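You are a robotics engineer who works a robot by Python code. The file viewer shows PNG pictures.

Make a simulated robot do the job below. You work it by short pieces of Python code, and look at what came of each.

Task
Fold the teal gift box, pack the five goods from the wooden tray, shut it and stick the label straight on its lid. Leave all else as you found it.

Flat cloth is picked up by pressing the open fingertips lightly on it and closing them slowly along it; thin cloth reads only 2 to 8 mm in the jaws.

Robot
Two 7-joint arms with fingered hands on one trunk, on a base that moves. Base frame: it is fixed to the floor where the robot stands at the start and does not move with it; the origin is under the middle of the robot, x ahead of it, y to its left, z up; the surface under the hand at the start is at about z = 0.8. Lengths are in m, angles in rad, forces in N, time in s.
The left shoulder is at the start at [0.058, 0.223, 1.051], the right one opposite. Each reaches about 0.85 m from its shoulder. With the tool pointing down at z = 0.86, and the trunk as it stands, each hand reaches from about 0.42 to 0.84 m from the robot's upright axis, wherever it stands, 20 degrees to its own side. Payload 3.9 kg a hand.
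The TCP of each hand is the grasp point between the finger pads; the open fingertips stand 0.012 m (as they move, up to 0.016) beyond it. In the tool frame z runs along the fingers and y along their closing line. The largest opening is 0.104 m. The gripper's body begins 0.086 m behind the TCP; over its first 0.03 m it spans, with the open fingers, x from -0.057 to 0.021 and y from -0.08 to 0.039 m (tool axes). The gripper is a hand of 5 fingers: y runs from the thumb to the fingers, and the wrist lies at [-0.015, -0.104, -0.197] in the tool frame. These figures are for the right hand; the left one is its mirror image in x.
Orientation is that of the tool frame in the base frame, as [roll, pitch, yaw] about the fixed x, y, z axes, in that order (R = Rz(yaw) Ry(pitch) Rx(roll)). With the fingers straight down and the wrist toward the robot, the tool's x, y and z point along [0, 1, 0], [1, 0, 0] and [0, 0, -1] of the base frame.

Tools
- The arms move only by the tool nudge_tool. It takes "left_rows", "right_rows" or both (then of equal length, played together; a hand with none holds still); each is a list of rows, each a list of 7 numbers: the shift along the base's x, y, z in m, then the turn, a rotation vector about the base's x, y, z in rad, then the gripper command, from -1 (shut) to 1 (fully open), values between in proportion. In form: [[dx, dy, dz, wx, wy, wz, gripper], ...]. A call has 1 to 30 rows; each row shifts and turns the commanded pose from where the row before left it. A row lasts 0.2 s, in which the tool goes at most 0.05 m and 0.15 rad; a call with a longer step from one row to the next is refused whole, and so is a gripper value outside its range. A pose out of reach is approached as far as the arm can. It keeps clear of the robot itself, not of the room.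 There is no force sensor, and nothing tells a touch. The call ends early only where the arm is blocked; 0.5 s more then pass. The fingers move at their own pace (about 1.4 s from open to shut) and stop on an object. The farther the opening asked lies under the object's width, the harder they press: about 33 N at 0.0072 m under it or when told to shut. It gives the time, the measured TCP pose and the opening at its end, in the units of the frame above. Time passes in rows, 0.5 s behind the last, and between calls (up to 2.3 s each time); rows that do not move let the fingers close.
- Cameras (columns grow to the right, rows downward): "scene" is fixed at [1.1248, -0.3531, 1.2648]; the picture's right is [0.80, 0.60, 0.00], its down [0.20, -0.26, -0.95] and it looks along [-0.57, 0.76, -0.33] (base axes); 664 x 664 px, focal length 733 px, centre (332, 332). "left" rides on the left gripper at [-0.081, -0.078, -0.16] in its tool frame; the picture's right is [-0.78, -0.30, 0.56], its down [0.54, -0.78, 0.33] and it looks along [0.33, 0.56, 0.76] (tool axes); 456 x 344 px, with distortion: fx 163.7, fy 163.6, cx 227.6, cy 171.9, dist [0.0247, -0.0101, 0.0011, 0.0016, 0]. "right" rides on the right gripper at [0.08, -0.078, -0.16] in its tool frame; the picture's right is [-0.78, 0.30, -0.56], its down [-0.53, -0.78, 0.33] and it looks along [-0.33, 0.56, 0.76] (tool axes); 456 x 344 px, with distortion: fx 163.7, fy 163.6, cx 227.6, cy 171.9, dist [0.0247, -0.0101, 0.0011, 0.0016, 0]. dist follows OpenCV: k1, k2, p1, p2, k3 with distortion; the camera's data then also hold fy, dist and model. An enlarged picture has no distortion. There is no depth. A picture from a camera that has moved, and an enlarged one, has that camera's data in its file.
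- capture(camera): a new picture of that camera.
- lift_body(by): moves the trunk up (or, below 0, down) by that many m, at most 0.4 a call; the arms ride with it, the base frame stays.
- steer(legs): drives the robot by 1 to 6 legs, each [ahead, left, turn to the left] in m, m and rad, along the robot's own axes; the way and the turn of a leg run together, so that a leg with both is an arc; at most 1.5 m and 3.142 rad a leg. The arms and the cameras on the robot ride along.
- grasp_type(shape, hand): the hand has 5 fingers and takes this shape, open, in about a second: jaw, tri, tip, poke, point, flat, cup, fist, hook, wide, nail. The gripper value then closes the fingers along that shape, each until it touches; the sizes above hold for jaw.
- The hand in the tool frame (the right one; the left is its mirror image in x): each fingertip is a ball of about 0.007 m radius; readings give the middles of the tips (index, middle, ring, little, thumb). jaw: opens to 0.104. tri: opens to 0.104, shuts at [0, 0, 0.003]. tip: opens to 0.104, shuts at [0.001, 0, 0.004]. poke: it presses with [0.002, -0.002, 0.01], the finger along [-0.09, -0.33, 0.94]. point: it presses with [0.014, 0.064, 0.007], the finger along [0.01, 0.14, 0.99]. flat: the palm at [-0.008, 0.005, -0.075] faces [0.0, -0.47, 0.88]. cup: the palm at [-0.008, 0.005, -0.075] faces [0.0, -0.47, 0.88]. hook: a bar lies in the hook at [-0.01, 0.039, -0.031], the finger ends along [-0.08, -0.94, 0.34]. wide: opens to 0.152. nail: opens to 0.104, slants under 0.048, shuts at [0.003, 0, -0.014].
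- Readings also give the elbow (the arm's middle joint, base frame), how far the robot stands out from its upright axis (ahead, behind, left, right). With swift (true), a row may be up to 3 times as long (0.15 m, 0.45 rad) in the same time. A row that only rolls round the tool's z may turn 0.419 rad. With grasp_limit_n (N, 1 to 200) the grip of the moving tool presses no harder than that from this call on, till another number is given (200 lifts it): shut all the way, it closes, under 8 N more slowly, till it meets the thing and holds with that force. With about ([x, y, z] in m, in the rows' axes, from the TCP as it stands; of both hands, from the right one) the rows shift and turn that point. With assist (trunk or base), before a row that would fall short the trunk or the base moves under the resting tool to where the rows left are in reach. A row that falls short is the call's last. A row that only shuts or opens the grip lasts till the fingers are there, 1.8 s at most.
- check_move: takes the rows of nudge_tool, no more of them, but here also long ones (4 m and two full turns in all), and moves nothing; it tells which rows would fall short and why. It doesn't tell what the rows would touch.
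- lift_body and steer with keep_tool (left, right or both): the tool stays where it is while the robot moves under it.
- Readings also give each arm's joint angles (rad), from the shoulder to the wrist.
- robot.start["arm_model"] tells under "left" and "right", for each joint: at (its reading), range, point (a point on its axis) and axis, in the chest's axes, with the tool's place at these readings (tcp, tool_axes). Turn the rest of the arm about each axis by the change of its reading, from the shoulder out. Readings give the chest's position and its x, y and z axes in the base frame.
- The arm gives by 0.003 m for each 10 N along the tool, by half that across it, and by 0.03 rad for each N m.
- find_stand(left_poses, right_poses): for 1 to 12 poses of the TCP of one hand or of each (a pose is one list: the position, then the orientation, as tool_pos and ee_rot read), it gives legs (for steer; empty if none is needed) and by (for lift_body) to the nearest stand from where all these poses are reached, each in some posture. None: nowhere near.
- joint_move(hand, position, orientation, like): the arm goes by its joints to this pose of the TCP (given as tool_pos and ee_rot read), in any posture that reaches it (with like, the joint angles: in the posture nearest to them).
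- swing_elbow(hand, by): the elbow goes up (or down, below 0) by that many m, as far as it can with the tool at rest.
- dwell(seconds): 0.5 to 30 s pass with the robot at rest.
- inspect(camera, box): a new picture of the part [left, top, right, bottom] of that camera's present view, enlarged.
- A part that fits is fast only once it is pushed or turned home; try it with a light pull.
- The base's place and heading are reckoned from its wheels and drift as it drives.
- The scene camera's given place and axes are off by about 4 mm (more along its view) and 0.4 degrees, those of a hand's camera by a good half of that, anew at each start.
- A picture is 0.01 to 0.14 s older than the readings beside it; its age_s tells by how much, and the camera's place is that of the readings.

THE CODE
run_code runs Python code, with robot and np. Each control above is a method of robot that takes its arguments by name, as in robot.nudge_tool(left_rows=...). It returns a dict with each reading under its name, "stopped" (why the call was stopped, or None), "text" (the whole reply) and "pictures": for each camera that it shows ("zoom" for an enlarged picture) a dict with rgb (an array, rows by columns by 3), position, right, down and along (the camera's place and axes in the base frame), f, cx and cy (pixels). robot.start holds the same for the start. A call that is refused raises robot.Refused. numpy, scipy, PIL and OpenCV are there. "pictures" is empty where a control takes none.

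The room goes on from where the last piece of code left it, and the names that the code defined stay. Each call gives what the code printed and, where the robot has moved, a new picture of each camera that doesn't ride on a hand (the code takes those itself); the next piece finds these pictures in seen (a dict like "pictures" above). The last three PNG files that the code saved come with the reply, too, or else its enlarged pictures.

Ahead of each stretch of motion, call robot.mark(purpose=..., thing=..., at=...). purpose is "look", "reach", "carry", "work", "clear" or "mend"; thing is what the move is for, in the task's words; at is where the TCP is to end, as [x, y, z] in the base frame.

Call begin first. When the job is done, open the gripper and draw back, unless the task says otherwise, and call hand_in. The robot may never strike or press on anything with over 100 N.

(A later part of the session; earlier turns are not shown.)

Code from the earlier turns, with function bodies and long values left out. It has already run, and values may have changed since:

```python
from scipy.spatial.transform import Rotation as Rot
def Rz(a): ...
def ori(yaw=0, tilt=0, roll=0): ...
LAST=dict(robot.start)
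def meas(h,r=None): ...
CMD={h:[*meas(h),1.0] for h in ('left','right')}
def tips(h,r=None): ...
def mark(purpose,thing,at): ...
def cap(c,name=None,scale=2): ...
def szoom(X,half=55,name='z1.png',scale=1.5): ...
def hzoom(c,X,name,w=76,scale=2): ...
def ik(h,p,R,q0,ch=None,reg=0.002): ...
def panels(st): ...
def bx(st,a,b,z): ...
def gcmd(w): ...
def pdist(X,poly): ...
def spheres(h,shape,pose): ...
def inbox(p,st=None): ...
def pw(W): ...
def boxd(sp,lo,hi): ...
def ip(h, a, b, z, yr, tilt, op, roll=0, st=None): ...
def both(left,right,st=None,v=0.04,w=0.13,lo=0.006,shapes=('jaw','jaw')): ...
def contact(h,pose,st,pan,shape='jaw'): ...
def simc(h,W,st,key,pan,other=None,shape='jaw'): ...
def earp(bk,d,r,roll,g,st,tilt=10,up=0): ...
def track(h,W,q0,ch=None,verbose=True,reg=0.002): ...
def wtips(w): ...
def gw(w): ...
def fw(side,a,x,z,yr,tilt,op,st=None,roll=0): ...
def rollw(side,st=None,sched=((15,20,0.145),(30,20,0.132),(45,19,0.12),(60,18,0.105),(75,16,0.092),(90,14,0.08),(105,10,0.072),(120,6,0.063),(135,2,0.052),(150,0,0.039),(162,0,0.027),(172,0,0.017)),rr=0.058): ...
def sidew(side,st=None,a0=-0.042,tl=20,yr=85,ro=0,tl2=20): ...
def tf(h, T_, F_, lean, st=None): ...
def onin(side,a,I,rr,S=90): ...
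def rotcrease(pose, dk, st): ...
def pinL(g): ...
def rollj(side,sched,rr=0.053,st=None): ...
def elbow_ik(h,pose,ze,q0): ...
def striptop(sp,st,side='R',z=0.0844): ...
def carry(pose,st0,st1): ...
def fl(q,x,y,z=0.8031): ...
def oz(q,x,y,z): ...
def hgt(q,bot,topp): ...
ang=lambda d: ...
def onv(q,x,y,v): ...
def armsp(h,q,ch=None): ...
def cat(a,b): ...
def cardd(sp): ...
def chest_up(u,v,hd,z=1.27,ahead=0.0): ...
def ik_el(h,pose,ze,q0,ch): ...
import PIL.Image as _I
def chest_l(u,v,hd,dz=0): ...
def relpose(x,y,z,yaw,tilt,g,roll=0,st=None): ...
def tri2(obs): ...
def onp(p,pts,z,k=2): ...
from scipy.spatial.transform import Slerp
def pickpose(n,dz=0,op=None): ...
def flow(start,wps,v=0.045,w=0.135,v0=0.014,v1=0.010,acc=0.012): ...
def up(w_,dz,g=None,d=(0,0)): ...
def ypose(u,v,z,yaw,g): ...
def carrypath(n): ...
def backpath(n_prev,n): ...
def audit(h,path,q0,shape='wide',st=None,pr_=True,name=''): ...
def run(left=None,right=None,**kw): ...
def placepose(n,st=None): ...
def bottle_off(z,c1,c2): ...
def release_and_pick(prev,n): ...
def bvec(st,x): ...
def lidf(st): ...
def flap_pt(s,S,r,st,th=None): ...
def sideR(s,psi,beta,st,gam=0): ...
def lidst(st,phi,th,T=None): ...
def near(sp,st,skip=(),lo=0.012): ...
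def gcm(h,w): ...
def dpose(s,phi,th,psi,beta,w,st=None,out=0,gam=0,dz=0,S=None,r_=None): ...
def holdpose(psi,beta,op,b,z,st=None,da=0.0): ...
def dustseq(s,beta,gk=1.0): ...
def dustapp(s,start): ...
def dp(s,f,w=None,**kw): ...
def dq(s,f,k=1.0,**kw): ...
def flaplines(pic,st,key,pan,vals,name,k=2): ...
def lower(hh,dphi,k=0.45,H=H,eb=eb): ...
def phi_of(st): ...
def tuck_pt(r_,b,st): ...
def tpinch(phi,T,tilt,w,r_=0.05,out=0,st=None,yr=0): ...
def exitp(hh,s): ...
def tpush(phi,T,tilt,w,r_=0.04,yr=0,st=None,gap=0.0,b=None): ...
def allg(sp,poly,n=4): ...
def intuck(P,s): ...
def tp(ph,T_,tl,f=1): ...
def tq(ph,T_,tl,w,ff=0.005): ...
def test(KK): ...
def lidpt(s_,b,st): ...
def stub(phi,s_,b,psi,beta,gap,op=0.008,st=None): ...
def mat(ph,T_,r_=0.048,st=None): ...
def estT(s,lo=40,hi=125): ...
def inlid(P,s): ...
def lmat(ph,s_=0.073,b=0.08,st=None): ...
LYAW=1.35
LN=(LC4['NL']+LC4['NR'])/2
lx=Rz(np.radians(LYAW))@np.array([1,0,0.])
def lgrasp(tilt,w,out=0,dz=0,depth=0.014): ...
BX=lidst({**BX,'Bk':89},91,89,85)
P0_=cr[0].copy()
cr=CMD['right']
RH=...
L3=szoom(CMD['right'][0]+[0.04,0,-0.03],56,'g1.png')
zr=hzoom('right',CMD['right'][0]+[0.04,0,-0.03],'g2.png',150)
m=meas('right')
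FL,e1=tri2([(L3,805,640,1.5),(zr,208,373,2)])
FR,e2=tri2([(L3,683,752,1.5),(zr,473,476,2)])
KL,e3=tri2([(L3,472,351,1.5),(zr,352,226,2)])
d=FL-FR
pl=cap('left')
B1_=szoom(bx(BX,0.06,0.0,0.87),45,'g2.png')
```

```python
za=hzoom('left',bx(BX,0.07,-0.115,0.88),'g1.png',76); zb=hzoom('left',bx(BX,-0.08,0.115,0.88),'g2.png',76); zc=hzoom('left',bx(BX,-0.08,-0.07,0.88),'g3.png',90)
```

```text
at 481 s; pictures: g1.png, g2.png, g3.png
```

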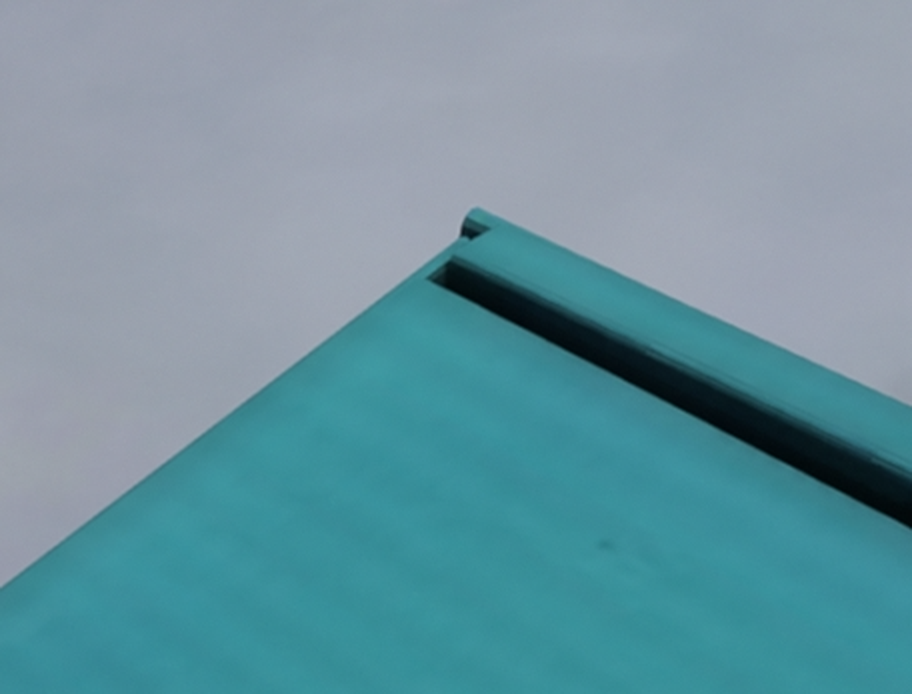

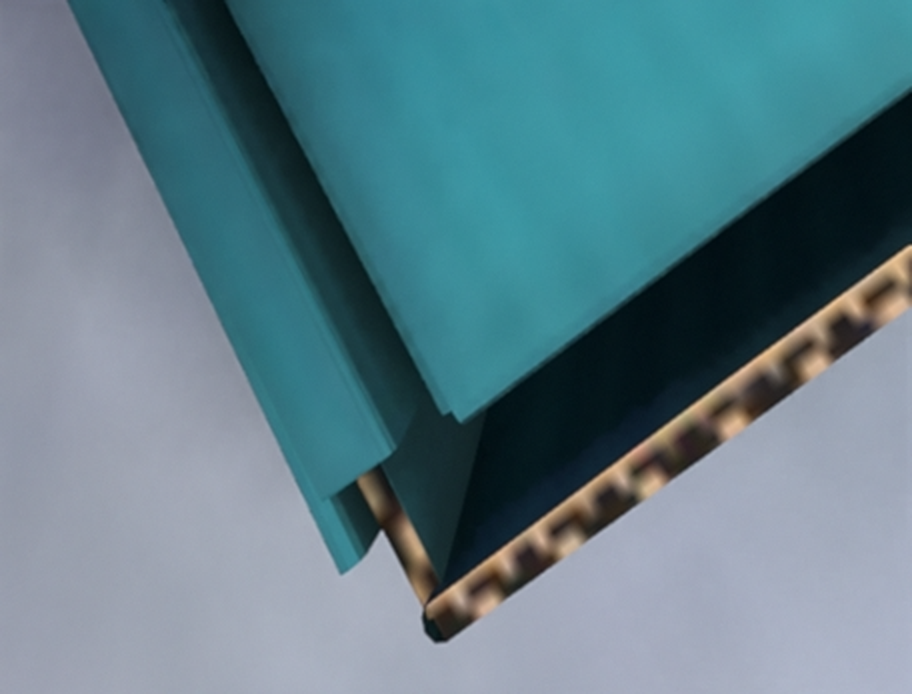

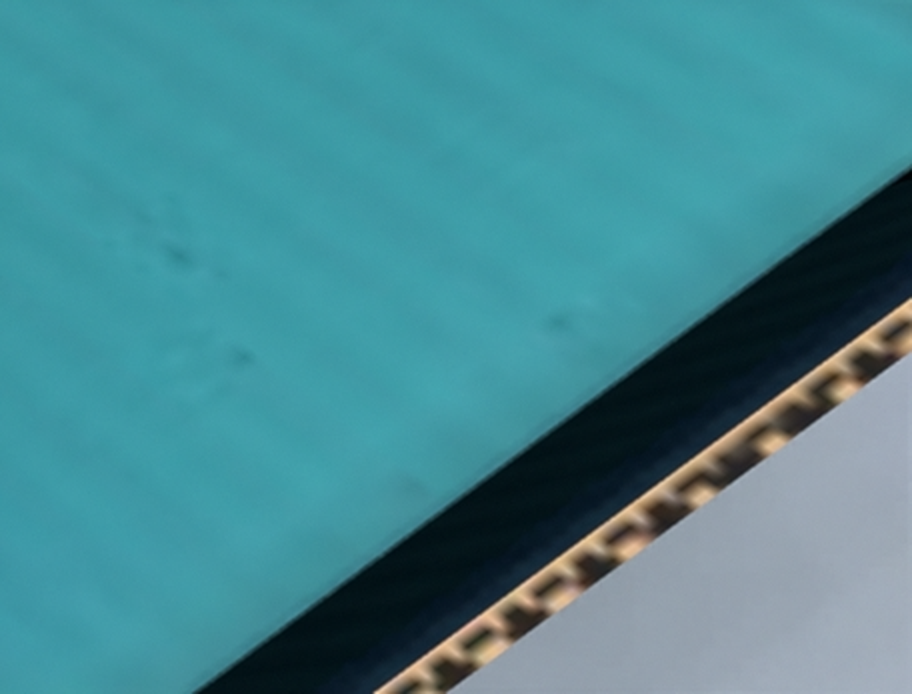

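```python
RRc,e1=tri2([(B1_,428,677,1.5),(za,476,207,2)]); FLl,e2=tri2([(L3,757,299,1.5),(zb,450,412,2)]); FWL,e3=tri2([(L3,731,275,1.5),(zb,432,620,2)])
print('rear right outer',inbox(RRc),round(e1,4),'lid FL',inbox(FLl),round(e2,4),'front wall L',inbox(FWL),round(e3,4))
zf=FLl[2]
def yawof(P,Q_): d=Q_-P; return round(np.degrees(np.arctan2(-d[0],d[1]) if abs(d[1])>abs(d[0]) else np.arctan2(d[1],d[0])),2)
fe=np.r_[onp(zb,[(464,421),(912,89)],zf,2),onp(zc,[(192,693),(912,168)],zf,2)]; print('front edge',inbox(fe).tolist(),yawof(fe[3],fe[0]))
he=np.r_[onp(za,[(460,238),(0,588)],0.881,2)]; hs=onp(B1_,[(426,668),(812,247)],0.881,1.5); print('hinge L',inbox(he).tolist(),yawof(he[0],he[1]),'scene',inbox(hs).tolist(),yawof(hs[0],hs[1]))
se=onp(za,[(428,279),(912,527)],0.880,2); print('right lid edge',inbox(se).tolist()); le=onp(zb,[(443,414),(226,0)],zf+0.0005,2); print('left lid edge',inbox(le).tolist(),yawof(le[0],le[1]))
print(inbox(onp(B1_,[(428,677),(831,240)],0.8825,1.5)).tolist(),BX['yaw'])
```

```text
rear right outer [ 0.0857 -0.131   0.8818] 0.0012 lid FL [-0.0812  0.1189  0.8767] 0.0008 front wall L [-0.0902  0.1267  0.8796] 0.0006
front edge [[-0.0829, 0.118, 0.8767], [-0.0828, 0.0735, 0.8767], [-0.0827, -0.0222, 0.8767], [-0.083, -0.1037, 0.8767]] -3.11
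hinge L [[0.0827, -0.1271, 0.881], [0.0825, -0.0567, 0.881]] -2.94 scene [[0.0844, -0.1231, 0.881], [0.0834, 0.1319, 0.881]] -2.87
right lid edge [[0.0814, -0.121, 0.88], [0.0187, -0.1197, 0.88]]
left lid edge [[-0.0817, 0.1191, 0.8772], [-0.0504, 0.1191, 0.8772]] -3.02
[[0.087, -0.1316, 0.8825], [0.0868, 0.1323, 0.8825]] -3.0722432862153415
at 481 s; pictures: none, as the robot has not moved
```

```python
BX=lidst({**BX,'yaw':-3.05,'Bk':91.2},91.3,89,85)
zlid=lambda a:0.881-(0.0825-a)*0.023
m=meas('right'); FEt=m[1].T@((FL+FR)/2-m[0]); print(FEt.round(4),np.linalg.norm(FEt).round(4))
Rfix=Rz(np.radians(-3.55))@Rot.from_euler('x',3.5,degrees=True).as_matrix()@m[1]
def pitch(R_,deg): return Rot.from_rotvec(np.radians(deg)*bvec(BX,[0,1,0])).as_matrix()@R_
AF,BL=0.056,-0.020
FT=bx(BX,AF,BL,zlid(AF))
hover=(FT+[0,0,0.012]-Rfix@FEt,Rfix,-1); print('hover',inbox(hover[0]))
def lowpose(h,dp,w=None,back=0):
    dx=np.sqrt(0.1028**2-h**2); return (FT+bvec(BX,[-dx-back,0,h]),pitch(Rfix,dp),-1 if w is None else gcmd(w))
qR=np.array(LAST['right_joint angles']); q=qR.copy()
for h,dp,w in [(0.06,0,0),(0.035,0,0),(0.028,0,0),(0.028,6,0),(0.024,10,0),(0.03,6,0.012)]:
    w_=lowpose(h,dp,w)
    for _ in range(6): q,e=ik('right',w_[0],w_[1],q,None,0.002)
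    print(h,dp,w,inbox(w_[0]).round(3),q.round(2),round(e,3),near(cat(spheres('right','jaw',w_),armsp('right',q)),BX,lo=0.03))
def lstub(a,b,gap,psi=0,beta=85,op=0.008,tl=0):
    R_=sideR(1,psi,beta,BX,tl); w_=(bx(BX,a,b,0.92),R_,gw(op)); N,X,Rr_=spheres('left','wide',w_); d=(X[:,2]-Rr_-zlid(inbox(X)[:,0])).min()
    return (w_[0]-[0,0,d-gap],R_,gw(op))
q=np.array(LAST['left_joint angles'])
for a,b in [(0.04,-0.041),(-0.045,-0.041),(-0.045,-0.003),(0.04,-0.003)]:
    w_=lstub(a,b,0)
    for _ in range(6): q,e=ik('left',w_[0],w_[1],q,None,0.002)
    N,X,Rr_=spheres('left','wide',w_); N2,X2,R2=spheres('right','jaw',lowpose(0.028,4,0)); D=np.linalg.norm(X[:,None]-X2[None],axis=2)-Rr_[:,None]-R2[None]; i,j=np.unravel_index(D.argmin(),D.shape)
    print(a,b,inbox(w_[0]).round(3),q.round(2),round(e,3),allg((N,X,Rr_),panels(BX)['lid'],5),round(D.min()*1000),N[i],N2[j])
```

```text
[-0.0004 -0.0258  0.0987] 0.102
hover [-0.0267 -0.0219  0.9521]
0.06 0 0 [-0.028 -0.02   0.94 ] [ 1.18  0.33 -1.47  1.97 -0.8  -1.6   1.5 ] 0.0 {}
0.035 0 0 [-0.041 -0.02   0.915] [ 1.13  0.33 -1.51  1.97 -0.86 -1.62  1.54] 0.0 {'front': (16, 'th'), 'lid': (13, 'th'), 'tuck': (16, 'th')}
0.028 0 0 [-0.043 -0.02   0.908] [ 1.12  0.33 -1.53  1.97 -0.88 -1.63  1.55] 0.0 {'front': (8, 'th'), 'lid': (6, 'th'), 'tuck': (9, 'th'), 'table': (29, 'elbow')}
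0.028 6 0 [-0.043 -0.02   0.908] [ 1.13  0.33 -1.48  2.01 -0.75 -1.64  1.48] 0.0 {'front': (12, 'th'), 'lid': (8, 'th'), 'tuck': (12, 'th'), 'table': (30, 'elbow')}
0.024 10 0 [-0.044 -0.02   0.904] [ 1.13  0.33 -1.44  2.03 -0.67 -1.65  1.45] 0.0 {'front': (11, 'th'), 'lid': (6, 'th'), 'tuck': (9, 'th'), 'table': (30, 'elbow')}
0.03 6 0.012 [-0.042 -0.02   0.91 ] [ 1.13  0.33 -1.47  2.01 -0.74 -1.64  1.48] 0.0 {'front': (8, 'th'), 'lid': (7, 'th'), 'tuck': (9, 'th')}
0.04 -0.041 [ 0.04  -0.041  0.892] [ 1.92  0.21 -1.74  1.36  1.19 -1.15  1.29] 0.0 {'t1': 0, 'tt': 1, 't0': 1, 't2': 2, 'f1': 11} 30 thenar f1
-0.045 -0.041 [-0.045 -0.041  0.89 ] [ 1.96  0.3  -1.75  1.73  1.12 -1.27  1.56] 0.0 {'t1': 0, 'tt': 1, 't0': 1, 't2': 2, 'f1': 11} -20 thenar f1
-0.045 -0.003 [-0.045 -0.003  0.89 ] [ 1.97  0.41 -1.76  1.8   1.12 -1.25  1.52] 0.0 {'t1': 0, 'tt': 1, 't0': 1, 't2': 2, 'f1': 11} -13 thenar f0
0.04 -0.003 [ 0.04  -0.003  0.892] [ 1.92  0.32 -1.74  1.43  1.19 -1.14  1.26] 0.0 {'t1': 0, 'tt': 1, 't0': 1, 't2': 2, 'f1': 11} 33 th t0
at 481 s; pictures: none, as the robot has not moved
```

```python
cr=CMD['right']; Rmid=Slerp([0,1],Rot.from_matrix([cr[1],Rfix]))(0.6).as_matrix()
RH=flow(cr,[(np.array([0.580,0.42,0.974]),Rmid,-1),hover],v=0.035,v0=0.008,v1=0.005,acc=0.006)
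mark('carry','label',hover[0])
run(None,RH)
L3=szoom(bx(BX,0.01,-0.02,0.90),56,'g1.png'); zr=hzoom('right',bx(BX,0.03,-0.02,0.90),'g2.png',150); zl=hzoom('left',bx(BX,0.02,-0.02,0.91),'g3.png',190)
```

```text
t 483.4 stopped: None
right pos [0.5873 0.5232 0.9515] err mm [ 1.9  1.9 -0.6] rot err [ 0.001  0.001 -0.007] w 0.0 elbow [0.34 0.23 0.9 ] q [ 1.21  0.34 -1.47  1.99 -0.77 -1.62  1.5 ]
at 483 s; pictures: scene, g1.png, g2.png, g3.png
```

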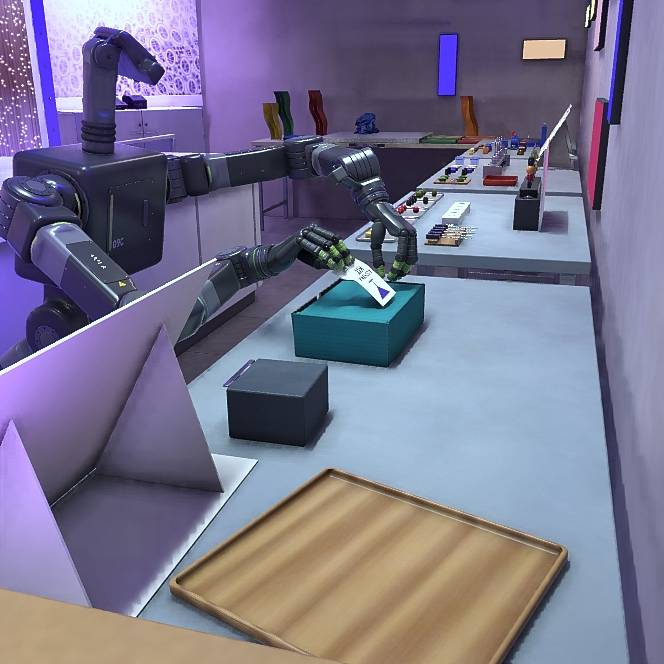

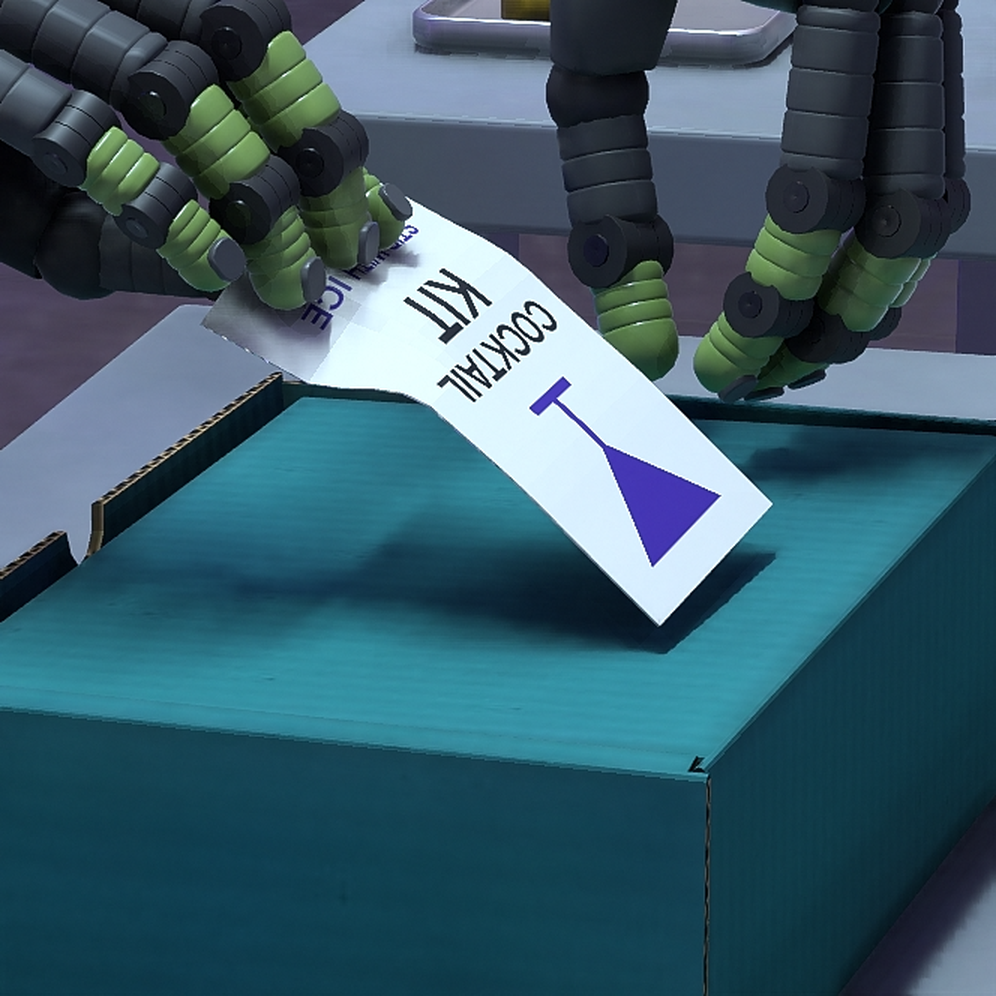

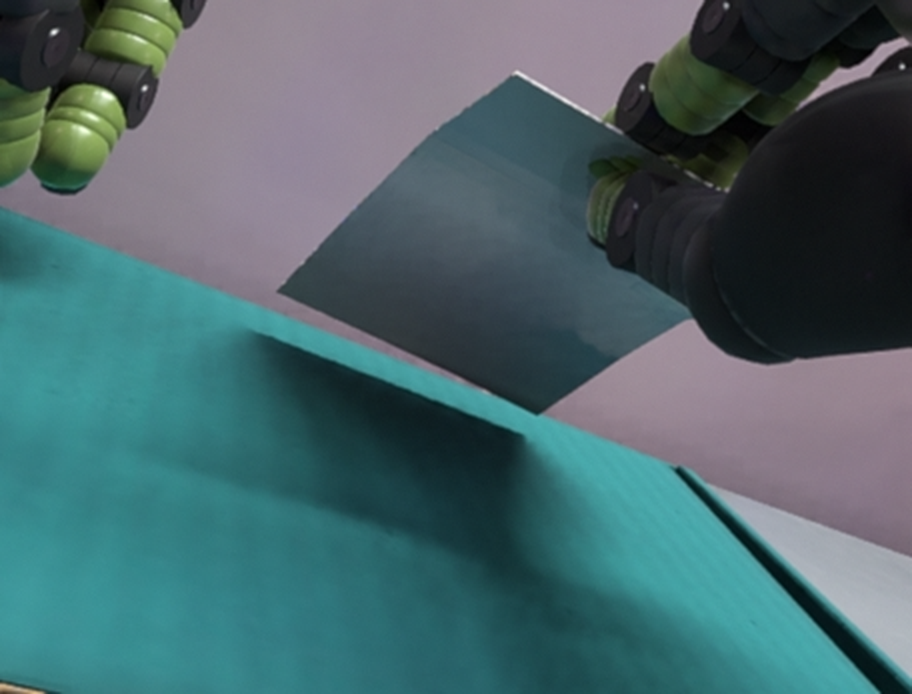

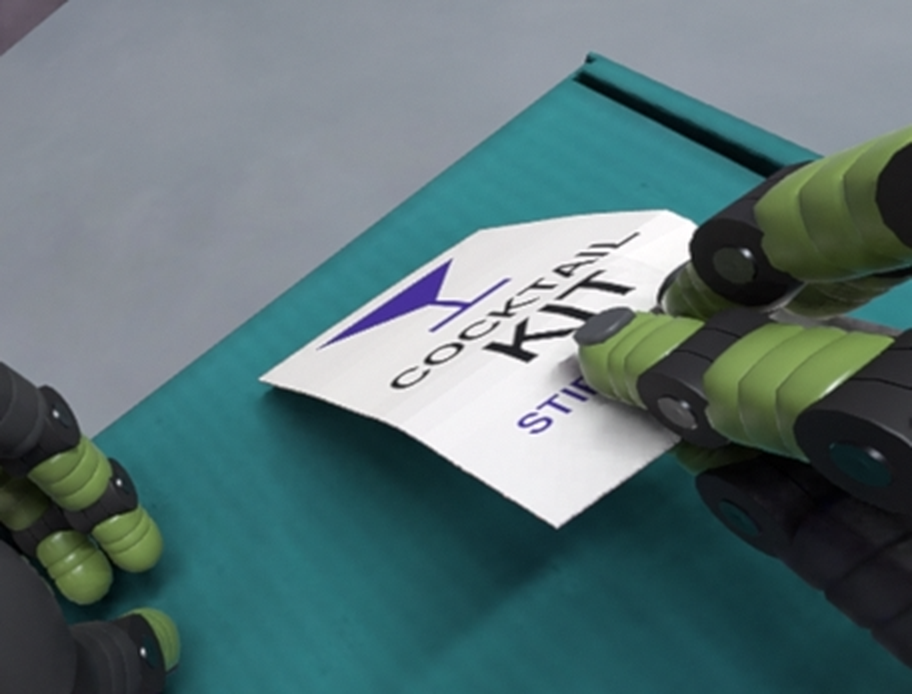

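```python
FL,e1=tri2([(L3,773,503,1.5),(zr,277,291,2),(zl,258,379,2)]); FR,e2=tri2([(L3,660,625,1.5),(zr,539,414,2),(zl,480,230,2)]); NL,e3=tri2([(zr,517,71,2),(zl,558,528,2)])
print(inbox(FL),inbox(FR),inbox(NL),np.round([e1,e2,e3],4),np.linalg.norm(FL-FR).round(4))
for nm,o1,o2 in [('scene+right',[(L3,773,503,1.5),(zr,277,291,2)],[(L3,660,625,1.5),(zr,539,414,2)]),('left+right',[(zl,258,379,2),(zr,277,291,2)],[(zl,480,230,2),(zr,539,414,2)]),('scene+left',[(zl,258,379,2),(L3,773,503,1.5)],[(zl,480,230,2),(L3,660,625,1.5)])]:
    a_,b_=inbox(tri2(o1)[0]),inbox(tri2(o2)[0]); d=a_-b_; print(nm,((a_+b_)/2).round(4),'yaw',np.degrees(np.arctan2(-d[0],d[1])).round(2),'roll',np.degrees(np.arcsin(d[2]/np.linalg.norm(d))).round(2))
d=inbox(FL)-inbox(NL); print('long edge yaw',np.degrees(np.arctan2(d[1],d[0])).round(2), inbox(meas('right')[0]))
```

```text
[0.0582 0.0168 0.8922] [ 0.0562 -0.0587  0.8877] [-0.0333  0.0156  0.9569] [0.0013 0.0013 0.0011] 0.0756
scene+right [ 0.057  -0.0196  0.8896] yaw -1.68 roll 3.57
left+right [ 0.0572 -0.021   0.8899] yaw -1.75 roll 3.05
scene+left [ 0.0572 -0.0221  0.8902] yaw -1.59 roll 3.63
long edge yaw 0.75 [-0.0248 -0.0199  0.9515]
at 483 s; pictures: none, as the robot has not moved
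```

```python
L3=szoom(bx(BX,0.01,-0.02,0.90),56,'g1.png'); zr=hzoom('right',bx(BX,0.03,-0.02,0.90),'g2.png',150); zl=hzoom('left',bx(BX,0.02,-0.02,0.91),'g3.png',190)
```

```text
at 483 s; pictures: g1.png, g2.png, g3.png
```

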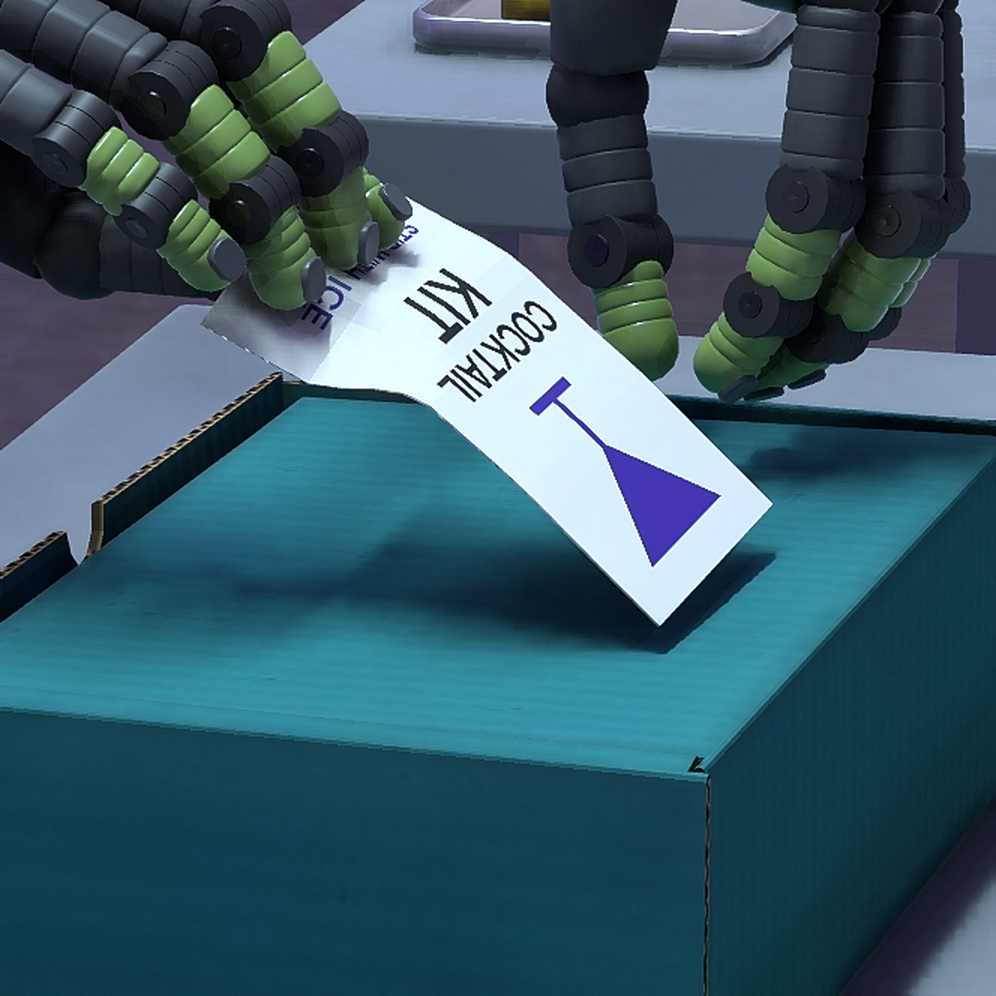

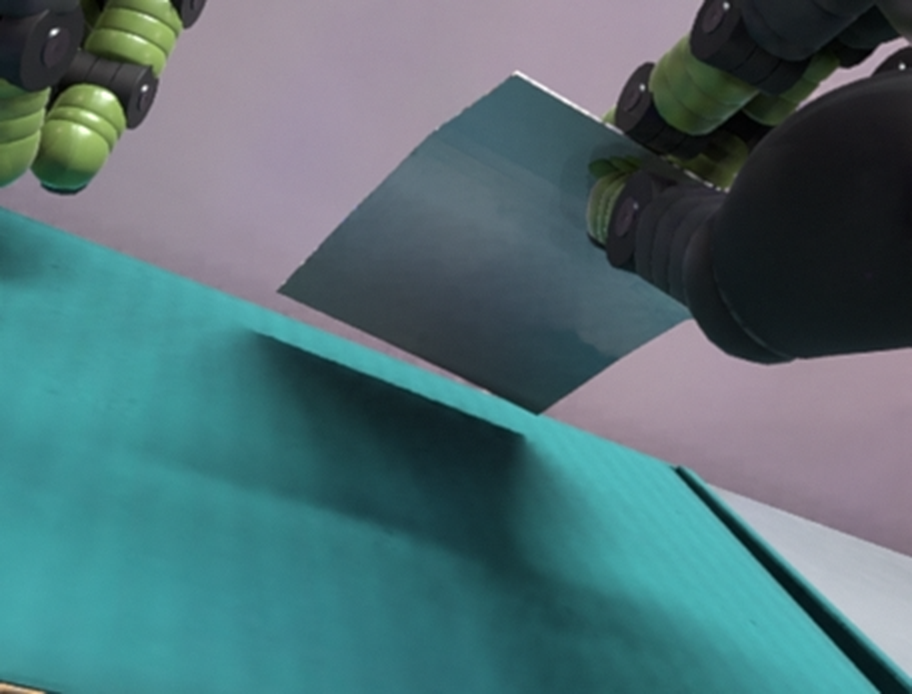

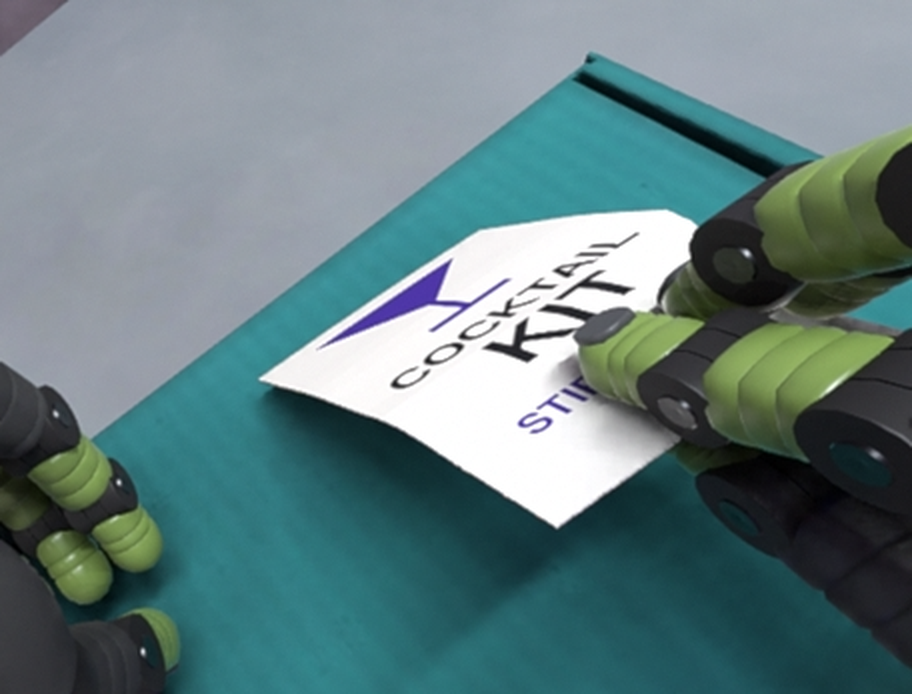

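```python
def about(pose,C,dR,dP): return (C+dP+dR@(pose[0]-C),dR@pose[1],pose[2])
cr=CMD['right']; C_=(FL+FR)/2
dR=Rz(np.radians(1.65))@Rot.from_rotvec(np.radians(-3.3)*bvec(BX,[1,0,0])).as_matrix()
dP=bx(BX,AF,BL,0.8838)-C_; print(dP.round(4))
RH=[about(cr,C_,Rot.from_rotvec(f*Rot.from_matrix(dR).as_rotvec()).as_matrix(),g*dP)+(1,) for f,g in ((0.35,0.2),(0.8,0.6),(1,1))]
mark('carry','label',RH[-1][0])
run(None,RH)
L3=szoom(bx(BX,0.01,-0.02,0.90),56,'g1.png'); zr=hzoom('right',bx(BX,0.03,-0.02,0.90),'g2.png',150); zl=hzoom('left',bx(BX,0.02,-0.02,0.91),'g3.png',190)
```

```text
[-0.0012  0.001  -0.0061]
t 485.1 stopped: None
right pos [0.5848 0.5239 0.9455] err mm [ 0.7  0.3 -0.4] rot err [-0.001  0.005 -0.002] w 0.0 elbow [0.34 0.22 0.9 ] q [ 1.22  0.36 -1.49  2.   -0.76 -1.58  1.47]
at 485 s; pictures: scene, g1.png, g2.png, g3.png
```

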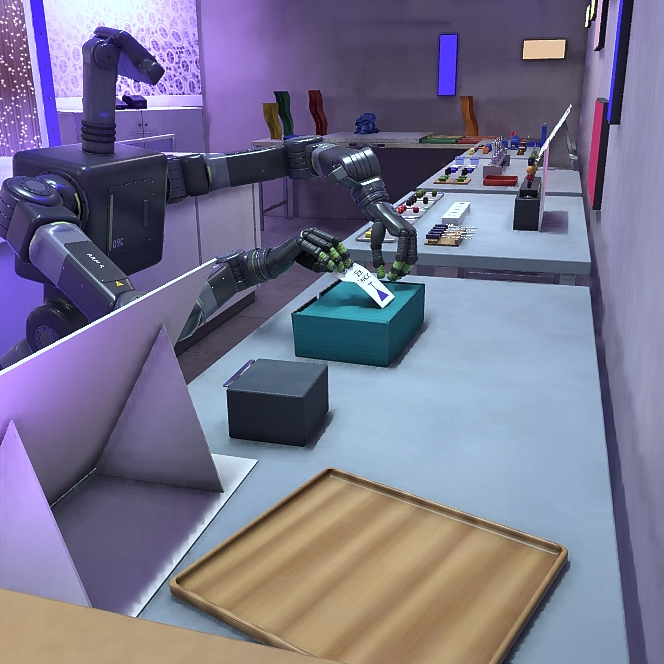

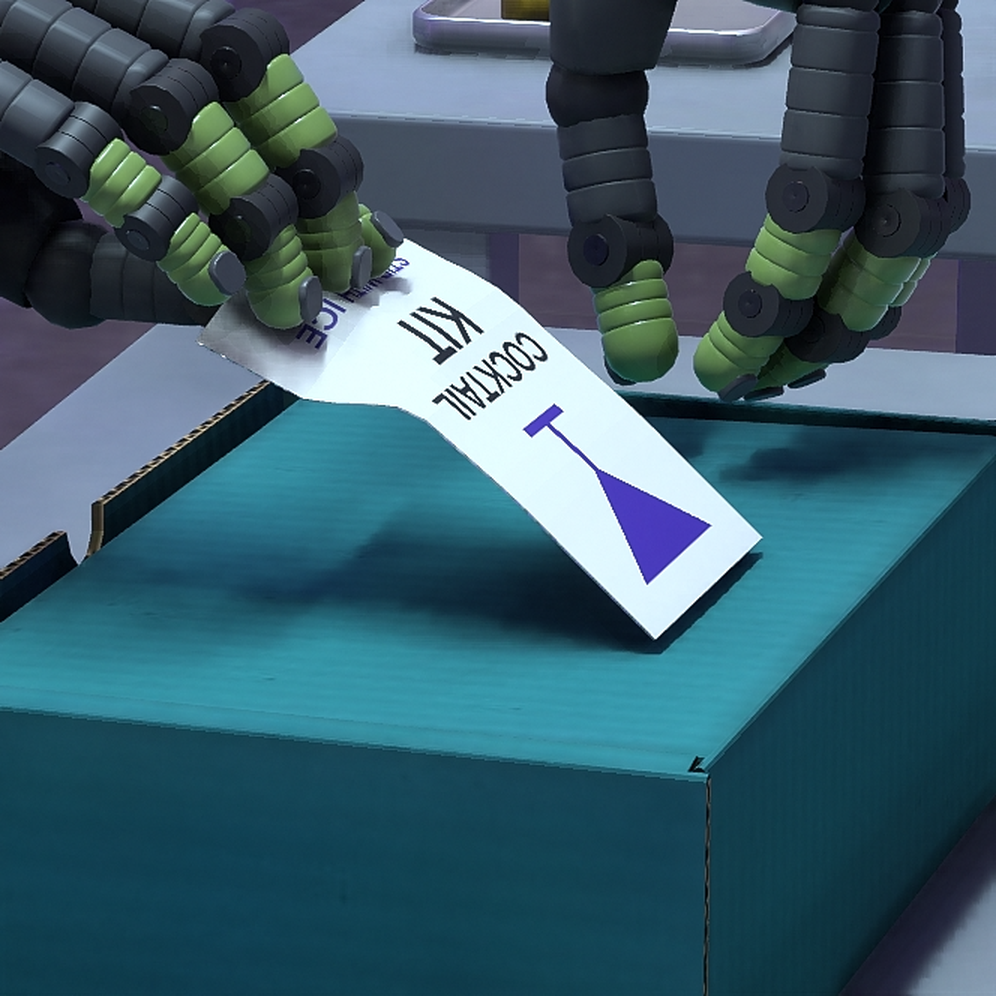

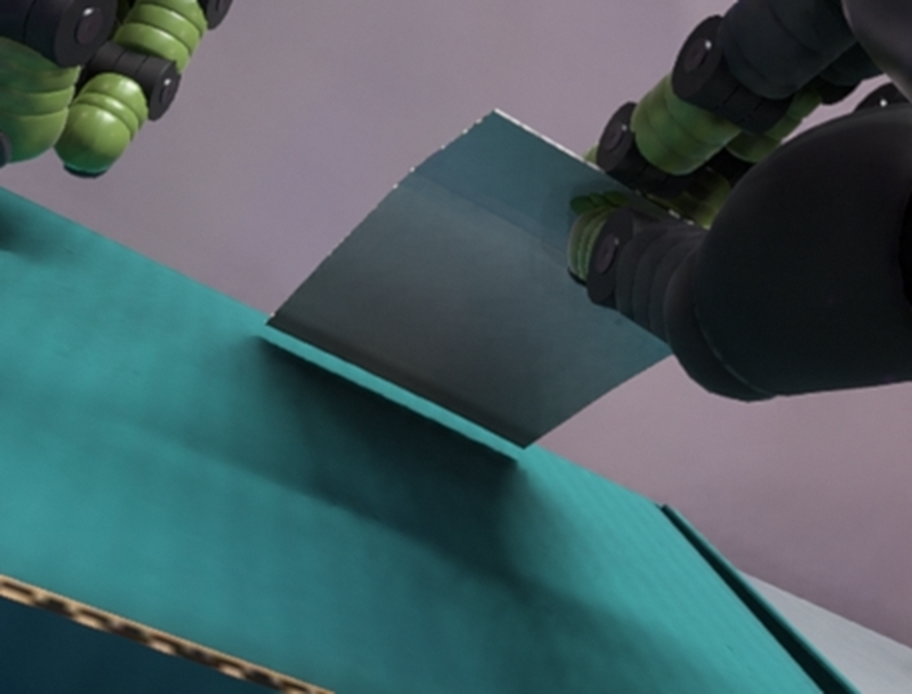

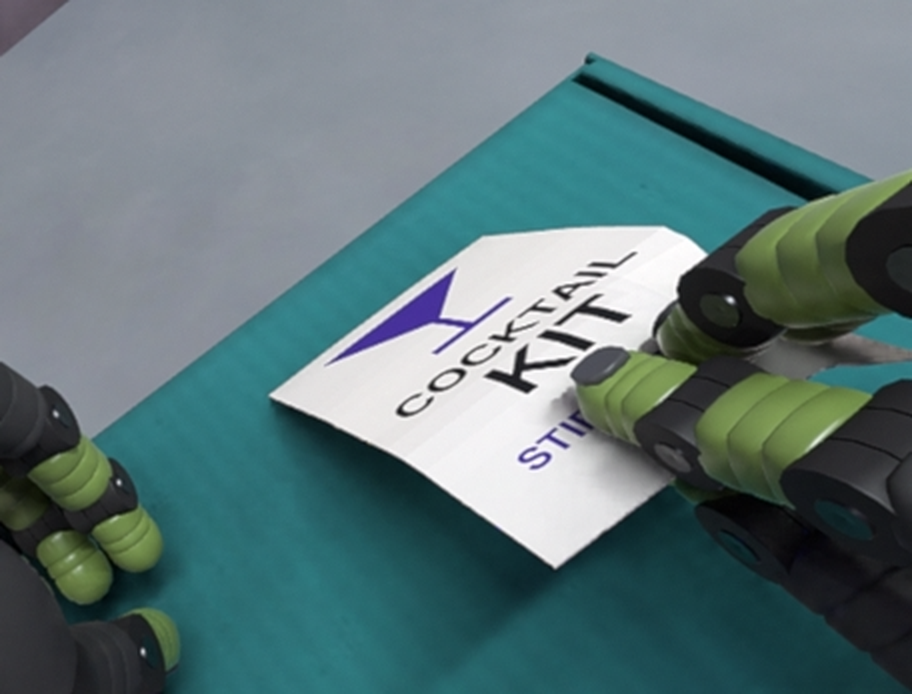

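```python
FL,e1=tri2([(L3,762,538,1.5),(zr,265,322,2),(zl,268,397,2)]); FR,e2=tri2([(L3,655,639,1.5),(zr,525,447,2),(zl,484,236,2)]); NL,e3=tri2([(zr,496,110,2),(zl,555,568,2)])
a_,b_=inbox(FL),inbox(FR); d=a_-b_; print(a_,b_,inbox(NL),((a_+b_)/2).round(4),'yaw',np.degrees(np.arctan2(-d[0],d[1])).round(2),'roll',np.degrees(np.arcsin(d[2]/np.linalg.norm(d))).round(2))
d=inbox(FL)-inbox(NL); print('long edge yaw',np.degrees(np.arctan2(d[1],d[0])).round(2), inbox(meas('right')[0]),np.linalg.norm((FL+FR)/2-meas('right')[0]).round(4))
```

```text
[0.0562 0.0164 0.8842] [ 0.0554 -0.0594  0.8844] [-0.0358  0.0169  0.9469] [ 0.0558 -0.0215  0.8843] yaw -0.6 roll -0.15
long edge yaw -0.31 [-0.0273 -0.0194  0.9455] 0.1032
at 485 s; pictures: none, as the robot has not moved
```

```python
cr=CMD['right']; m=meas('right'); C_=(FL+FR)/2; err=cr[0]-m[0]
t0_=about(cr,C_,Rz(np.radians(0.45)),bx(BX,AF,BL-0.0003,0.8802)-C_); E_=bx(BX,AF,BL-0.0003,0.8802)
v0_=bvec({'yaw':-BX['yaw']},t0_[0]-err-E_); print(v0_.round(4))
def arcp(h,f):
    ch=np.hypot(v0_[0],v0_[2])+0.0006*f; return (E_+err+bvec(BX,[-np.sqrt(ch**2-h**2),v0_[1]*(1-0.5*f),h]),pitch(t0_[1],4*f),-1,1)
hs=[0.056,0.049,0.042,0.036,0.031,0.0285]
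RH=[((cr[0]+t0_[0])/2,t0_[1],-1,1),t0_+(1,)]+[arcp(h,(v0_[2]-h)/(v0_[2]-hs[-1])) for h in hs]
cl=CMD['left']; BT1=-0.041; AT=0.039
hv=lstub(AT,BT1,0.022)
LH=[tuple(cl[:3])+(1,)]*3+flow(cl,[(bx(BX,0.04,0.03,0.924),sideR(1,-7,81,BX),cl[2]),hv],v=0.026,v0=0.008,v1=0.006,acc=0.007)
n=max(len(LH),len(RH))
for i in range(n):
    l=LH[min(i,len(LH)-1)]; r_=RH[min(i,len(RH)-1)]; N,X,Rr_=spheres('left','wide',l); N2,X2,R2=spheres('right','jaw',(r_[0],r_[1],gcmd(0)))
    D=np.linalg.norm(X[:,None]-X2[None],axis=2)-Rr_[:,None]-R2[None]; e_=r_[0]-err; yb=bvec(BX,[0,0.038,0])
    dl=(pdist(X,np.array([E_+yb,E_-yb,e_-yb,e_+yb]))-Rr_).min()
    print(inbox(l[0]).round(3),inbox(r_[0]).round(3),'hands',round(D.min()*1000),'label',round(dl*1000))
```

```text
[-0.0831  0.0015  0.0612]
[0.025 0.08  0.909] [-0.028 -0.02   0.944] hands 85 label 47
[0.025 0.08  0.909] [-0.028 -0.019  0.942] hands 86 label 47
[0.025 0.08  0.909] [-0.031 -0.019  0.937] hands 90 label 47
[0.029 0.071 0.914] [-0.036 -0.02   0.93 ] hands 82 label 41
[0.035 0.055 0.92 ] [-0.039 -0.02   0.923] hands 71 label 34
[0.04  0.032 0.924] [-0.042 -0.02   0.917] hands 58 label 24
[0.041 0.006 0.923] [-0.044 -0.02   0.912] hands 46 label 22
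[ 0.041 -0.017  0.921] [-0.044 -0.02   0.909] hands 42 label 20
[ 0.04  -0.032  0.917] [-0.044 -0.02   0.909] hands 38 label 16
[ 0.039 -0.041  0.914] [-0.044 -0.02   0.909] hands 37 label 13
at 485 s; pictures: none, as the robot has not moved
```

```python
mark('carry','label',RH[-1][0])
run(LH,RH)
print(inbox(tips('left')).round(4)); print(inbox(tips('right')).round(4))
L3=szoom(bx(BX,0.01,-0.02,0.89),56,'g1.png'); zr=hzoom('right',bx(BX,0.03,-0.02,0.89),'g2.png',150); zl=hzoom('left',bx(BX,0.01,-0.02,0.885),'g3.png',200)
```

```text
t 488.0 stopped: None
left pos [0.6494 0.4978 0.9161] err mm [-0.4 -0.9  1.9] rot err [ 0.005  0.001 -0.002] w 0.0072 elbow [0.4  0.81 1.12] q [ 1.96  0.2  -1.73  1.35  1.23 -1.19  1.26]
right pos [0.5693 0.5248 0.9074] err mm [ 1.7  0.6 -1.7] rot err [ 0.005  0.001 -0.004] w 0.0 elbow [0.33 0.21 0.89] q [ 1.16  0.37 -1.53  2.02 -0.76 -1.61  1.5 ]
[[ 5.030e-02 -4.760e-02  9.131e-01]
 [ 4.960e-02 -3.080e-02  9.107e-01]
 [ 5.060e-02 -1.470e-02  9.130e-01]
 [ 5.200e-02  9.000e-04  9.244e-01]
 [ 2.550e-02 -4.180e-02  9.128e-01]]
[[-0.0379 -0.0127  0.909 ]
 [-0.0375 -0.0291  0.9096]
 [-0.0439 -0.0467  0.9064]
 [-0.0525 -0.063   0.9134]
 [-0.0431 -0.0182  0.8996]]
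at 488 s; pictures: scene, g1.png, g2.png, g3.png
```

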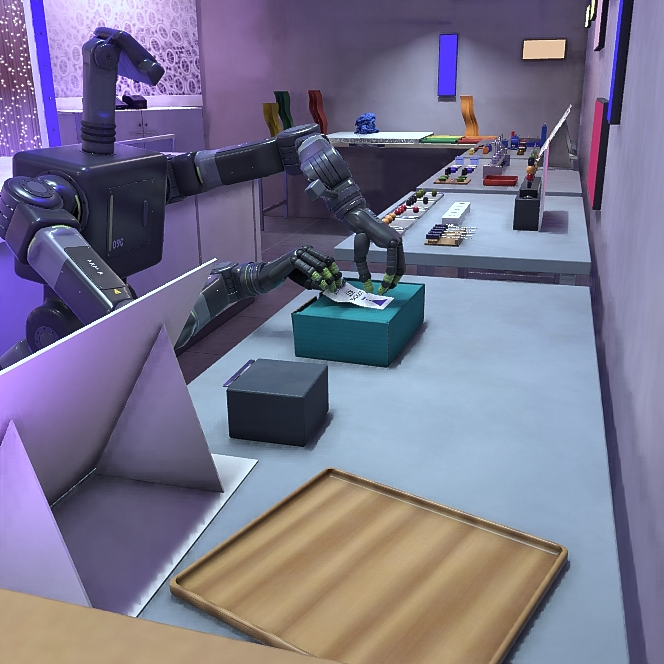

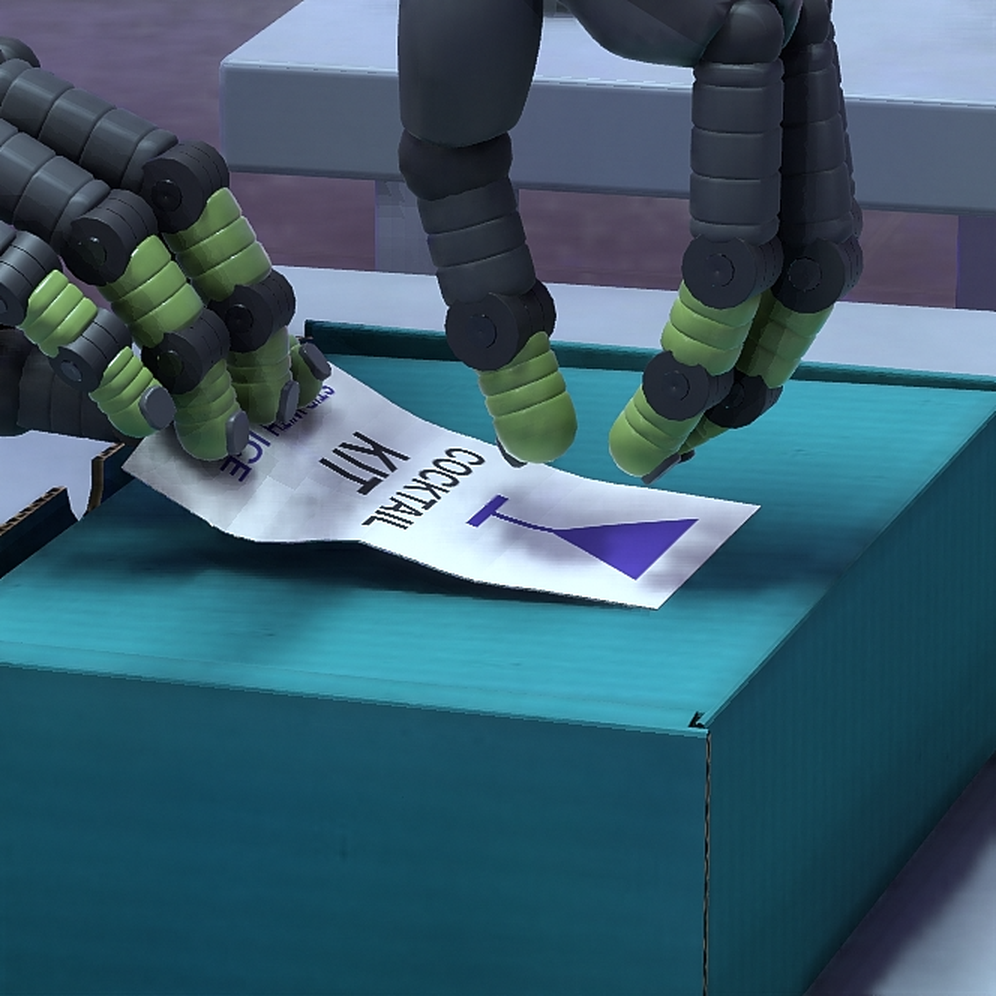

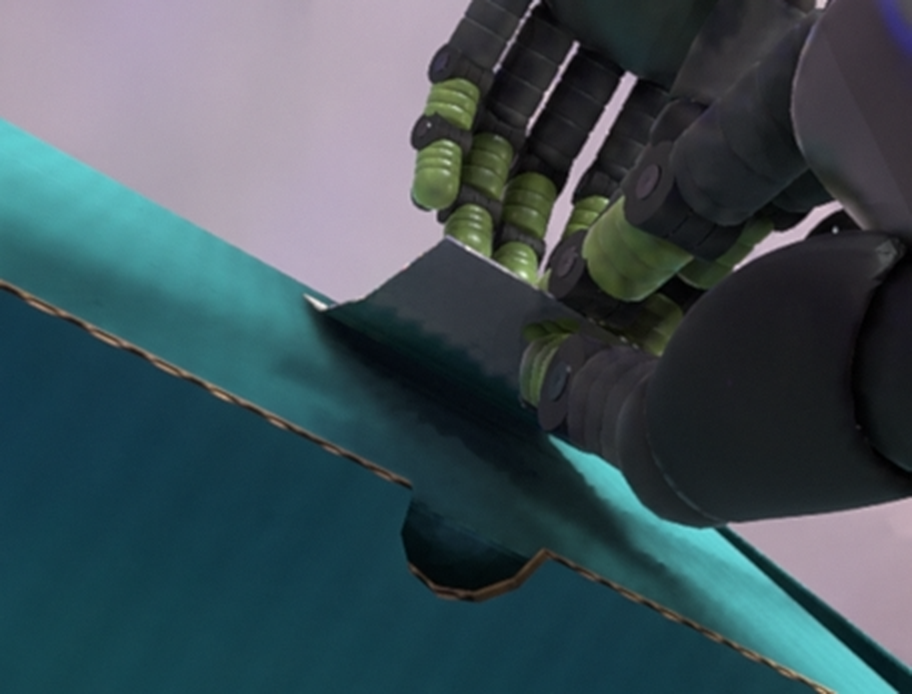

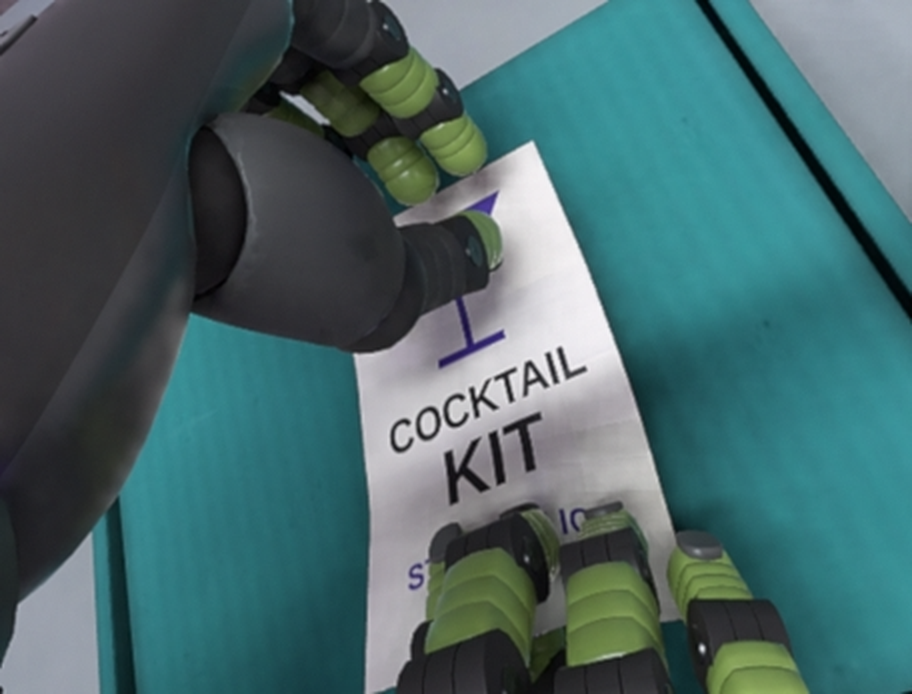

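```python
zz0=0.8808
s_=inbox(onp(L3,[(760,506),(657,609),(708,735)],zz0,1.5)); d=s_[0]-s_[1]; print('scene',s_.tolist(),'yaw',np.degrees(np.arctan2(-d[0],d[1])).round(2),np.linalg.norm(d).round(4))
l_=inbox(onp(zl,[(533,141),(395,215),(575,242),(356,357),(465,88),(612,2),(704,2),(912,300)],zz0,2)); d=l_[1]-l_[0]; print('left',l_.tolist(),'edge yaw',np.degrees(np.arctan2(-d[0],d[1])).round(2)); d=l_[4]-l_[5]; print('hinge yaw',np.degrees(np.arctan2(-d[0],d[1])).round(2))
print(inbox(tri2([(L3,657,609,1.5),(zl,533,141,2)])[0]),inbox(tri2([(L3,760,506,1.5),(zr,303,296,2)])[0]))
```

```text
scene [[0.0549, 0.0209, 0.8808], [0.055, -0.0561, 0.8808], [0.0862, -0.1291, 0.8808]] yaw 0.07 0.077
left [[0.0565, -0.0622, 0.8808], [0.0574, -0.0119, 0.8808], [0.0242, -0.0612, 0.8808], [0.0231, 0.0144, 0.8808], [0.0843, -0.049, 0.8808], [0.0837, -0.1022, 0.8808], [0.0682, -0.1238, 0.8808], [-0.0202, -0.1243, 0.8808]] edge yaw -1.03
hinge yaw -0.65
[ 0.0562 -0.0623  0.8825] [0.0558 0.017  0.8815]
at 488 s; pictures: none, as the robot has not moved
```

```python
cl=CMD['left']; tk=(cl[0]+bvec(BX,[-0.004,0.001,-0.0255]),cl[1],cl[2])
LH=flow(cl,[tk],v=0.009,v0=0.005,v1=0.002,acc=0.003)
mark('work','label',tk[0])
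run(LH,None)
print(inbox(tips('left')).round(4).tolist())
L3=szoom(bx(BX,0.01,-0.02,0.89),56,'g1.png')
```

```text
t 489.5 stopped: None
left pos [0.6458 0.4964 0.8928] err mm [-0.1 -3.5  4.1] rot err [ 0.007 -0.003 -0.001] w 0.0081 elbow [0.41 0.81 1.12] q [ 1.92  0.21 -1.74  1.38  1.18 -1.17  1.31]
[[0.0468, -0.0492, 0.8899], [0.0459, -0.0321, 0.889], [0.0471, -0.0163, 0.8898], [0.0484, -0.0007, 0.9012], [0.024, -0.0441, 0.8894]]
at 490 s; pictures: scene, g1.png
```

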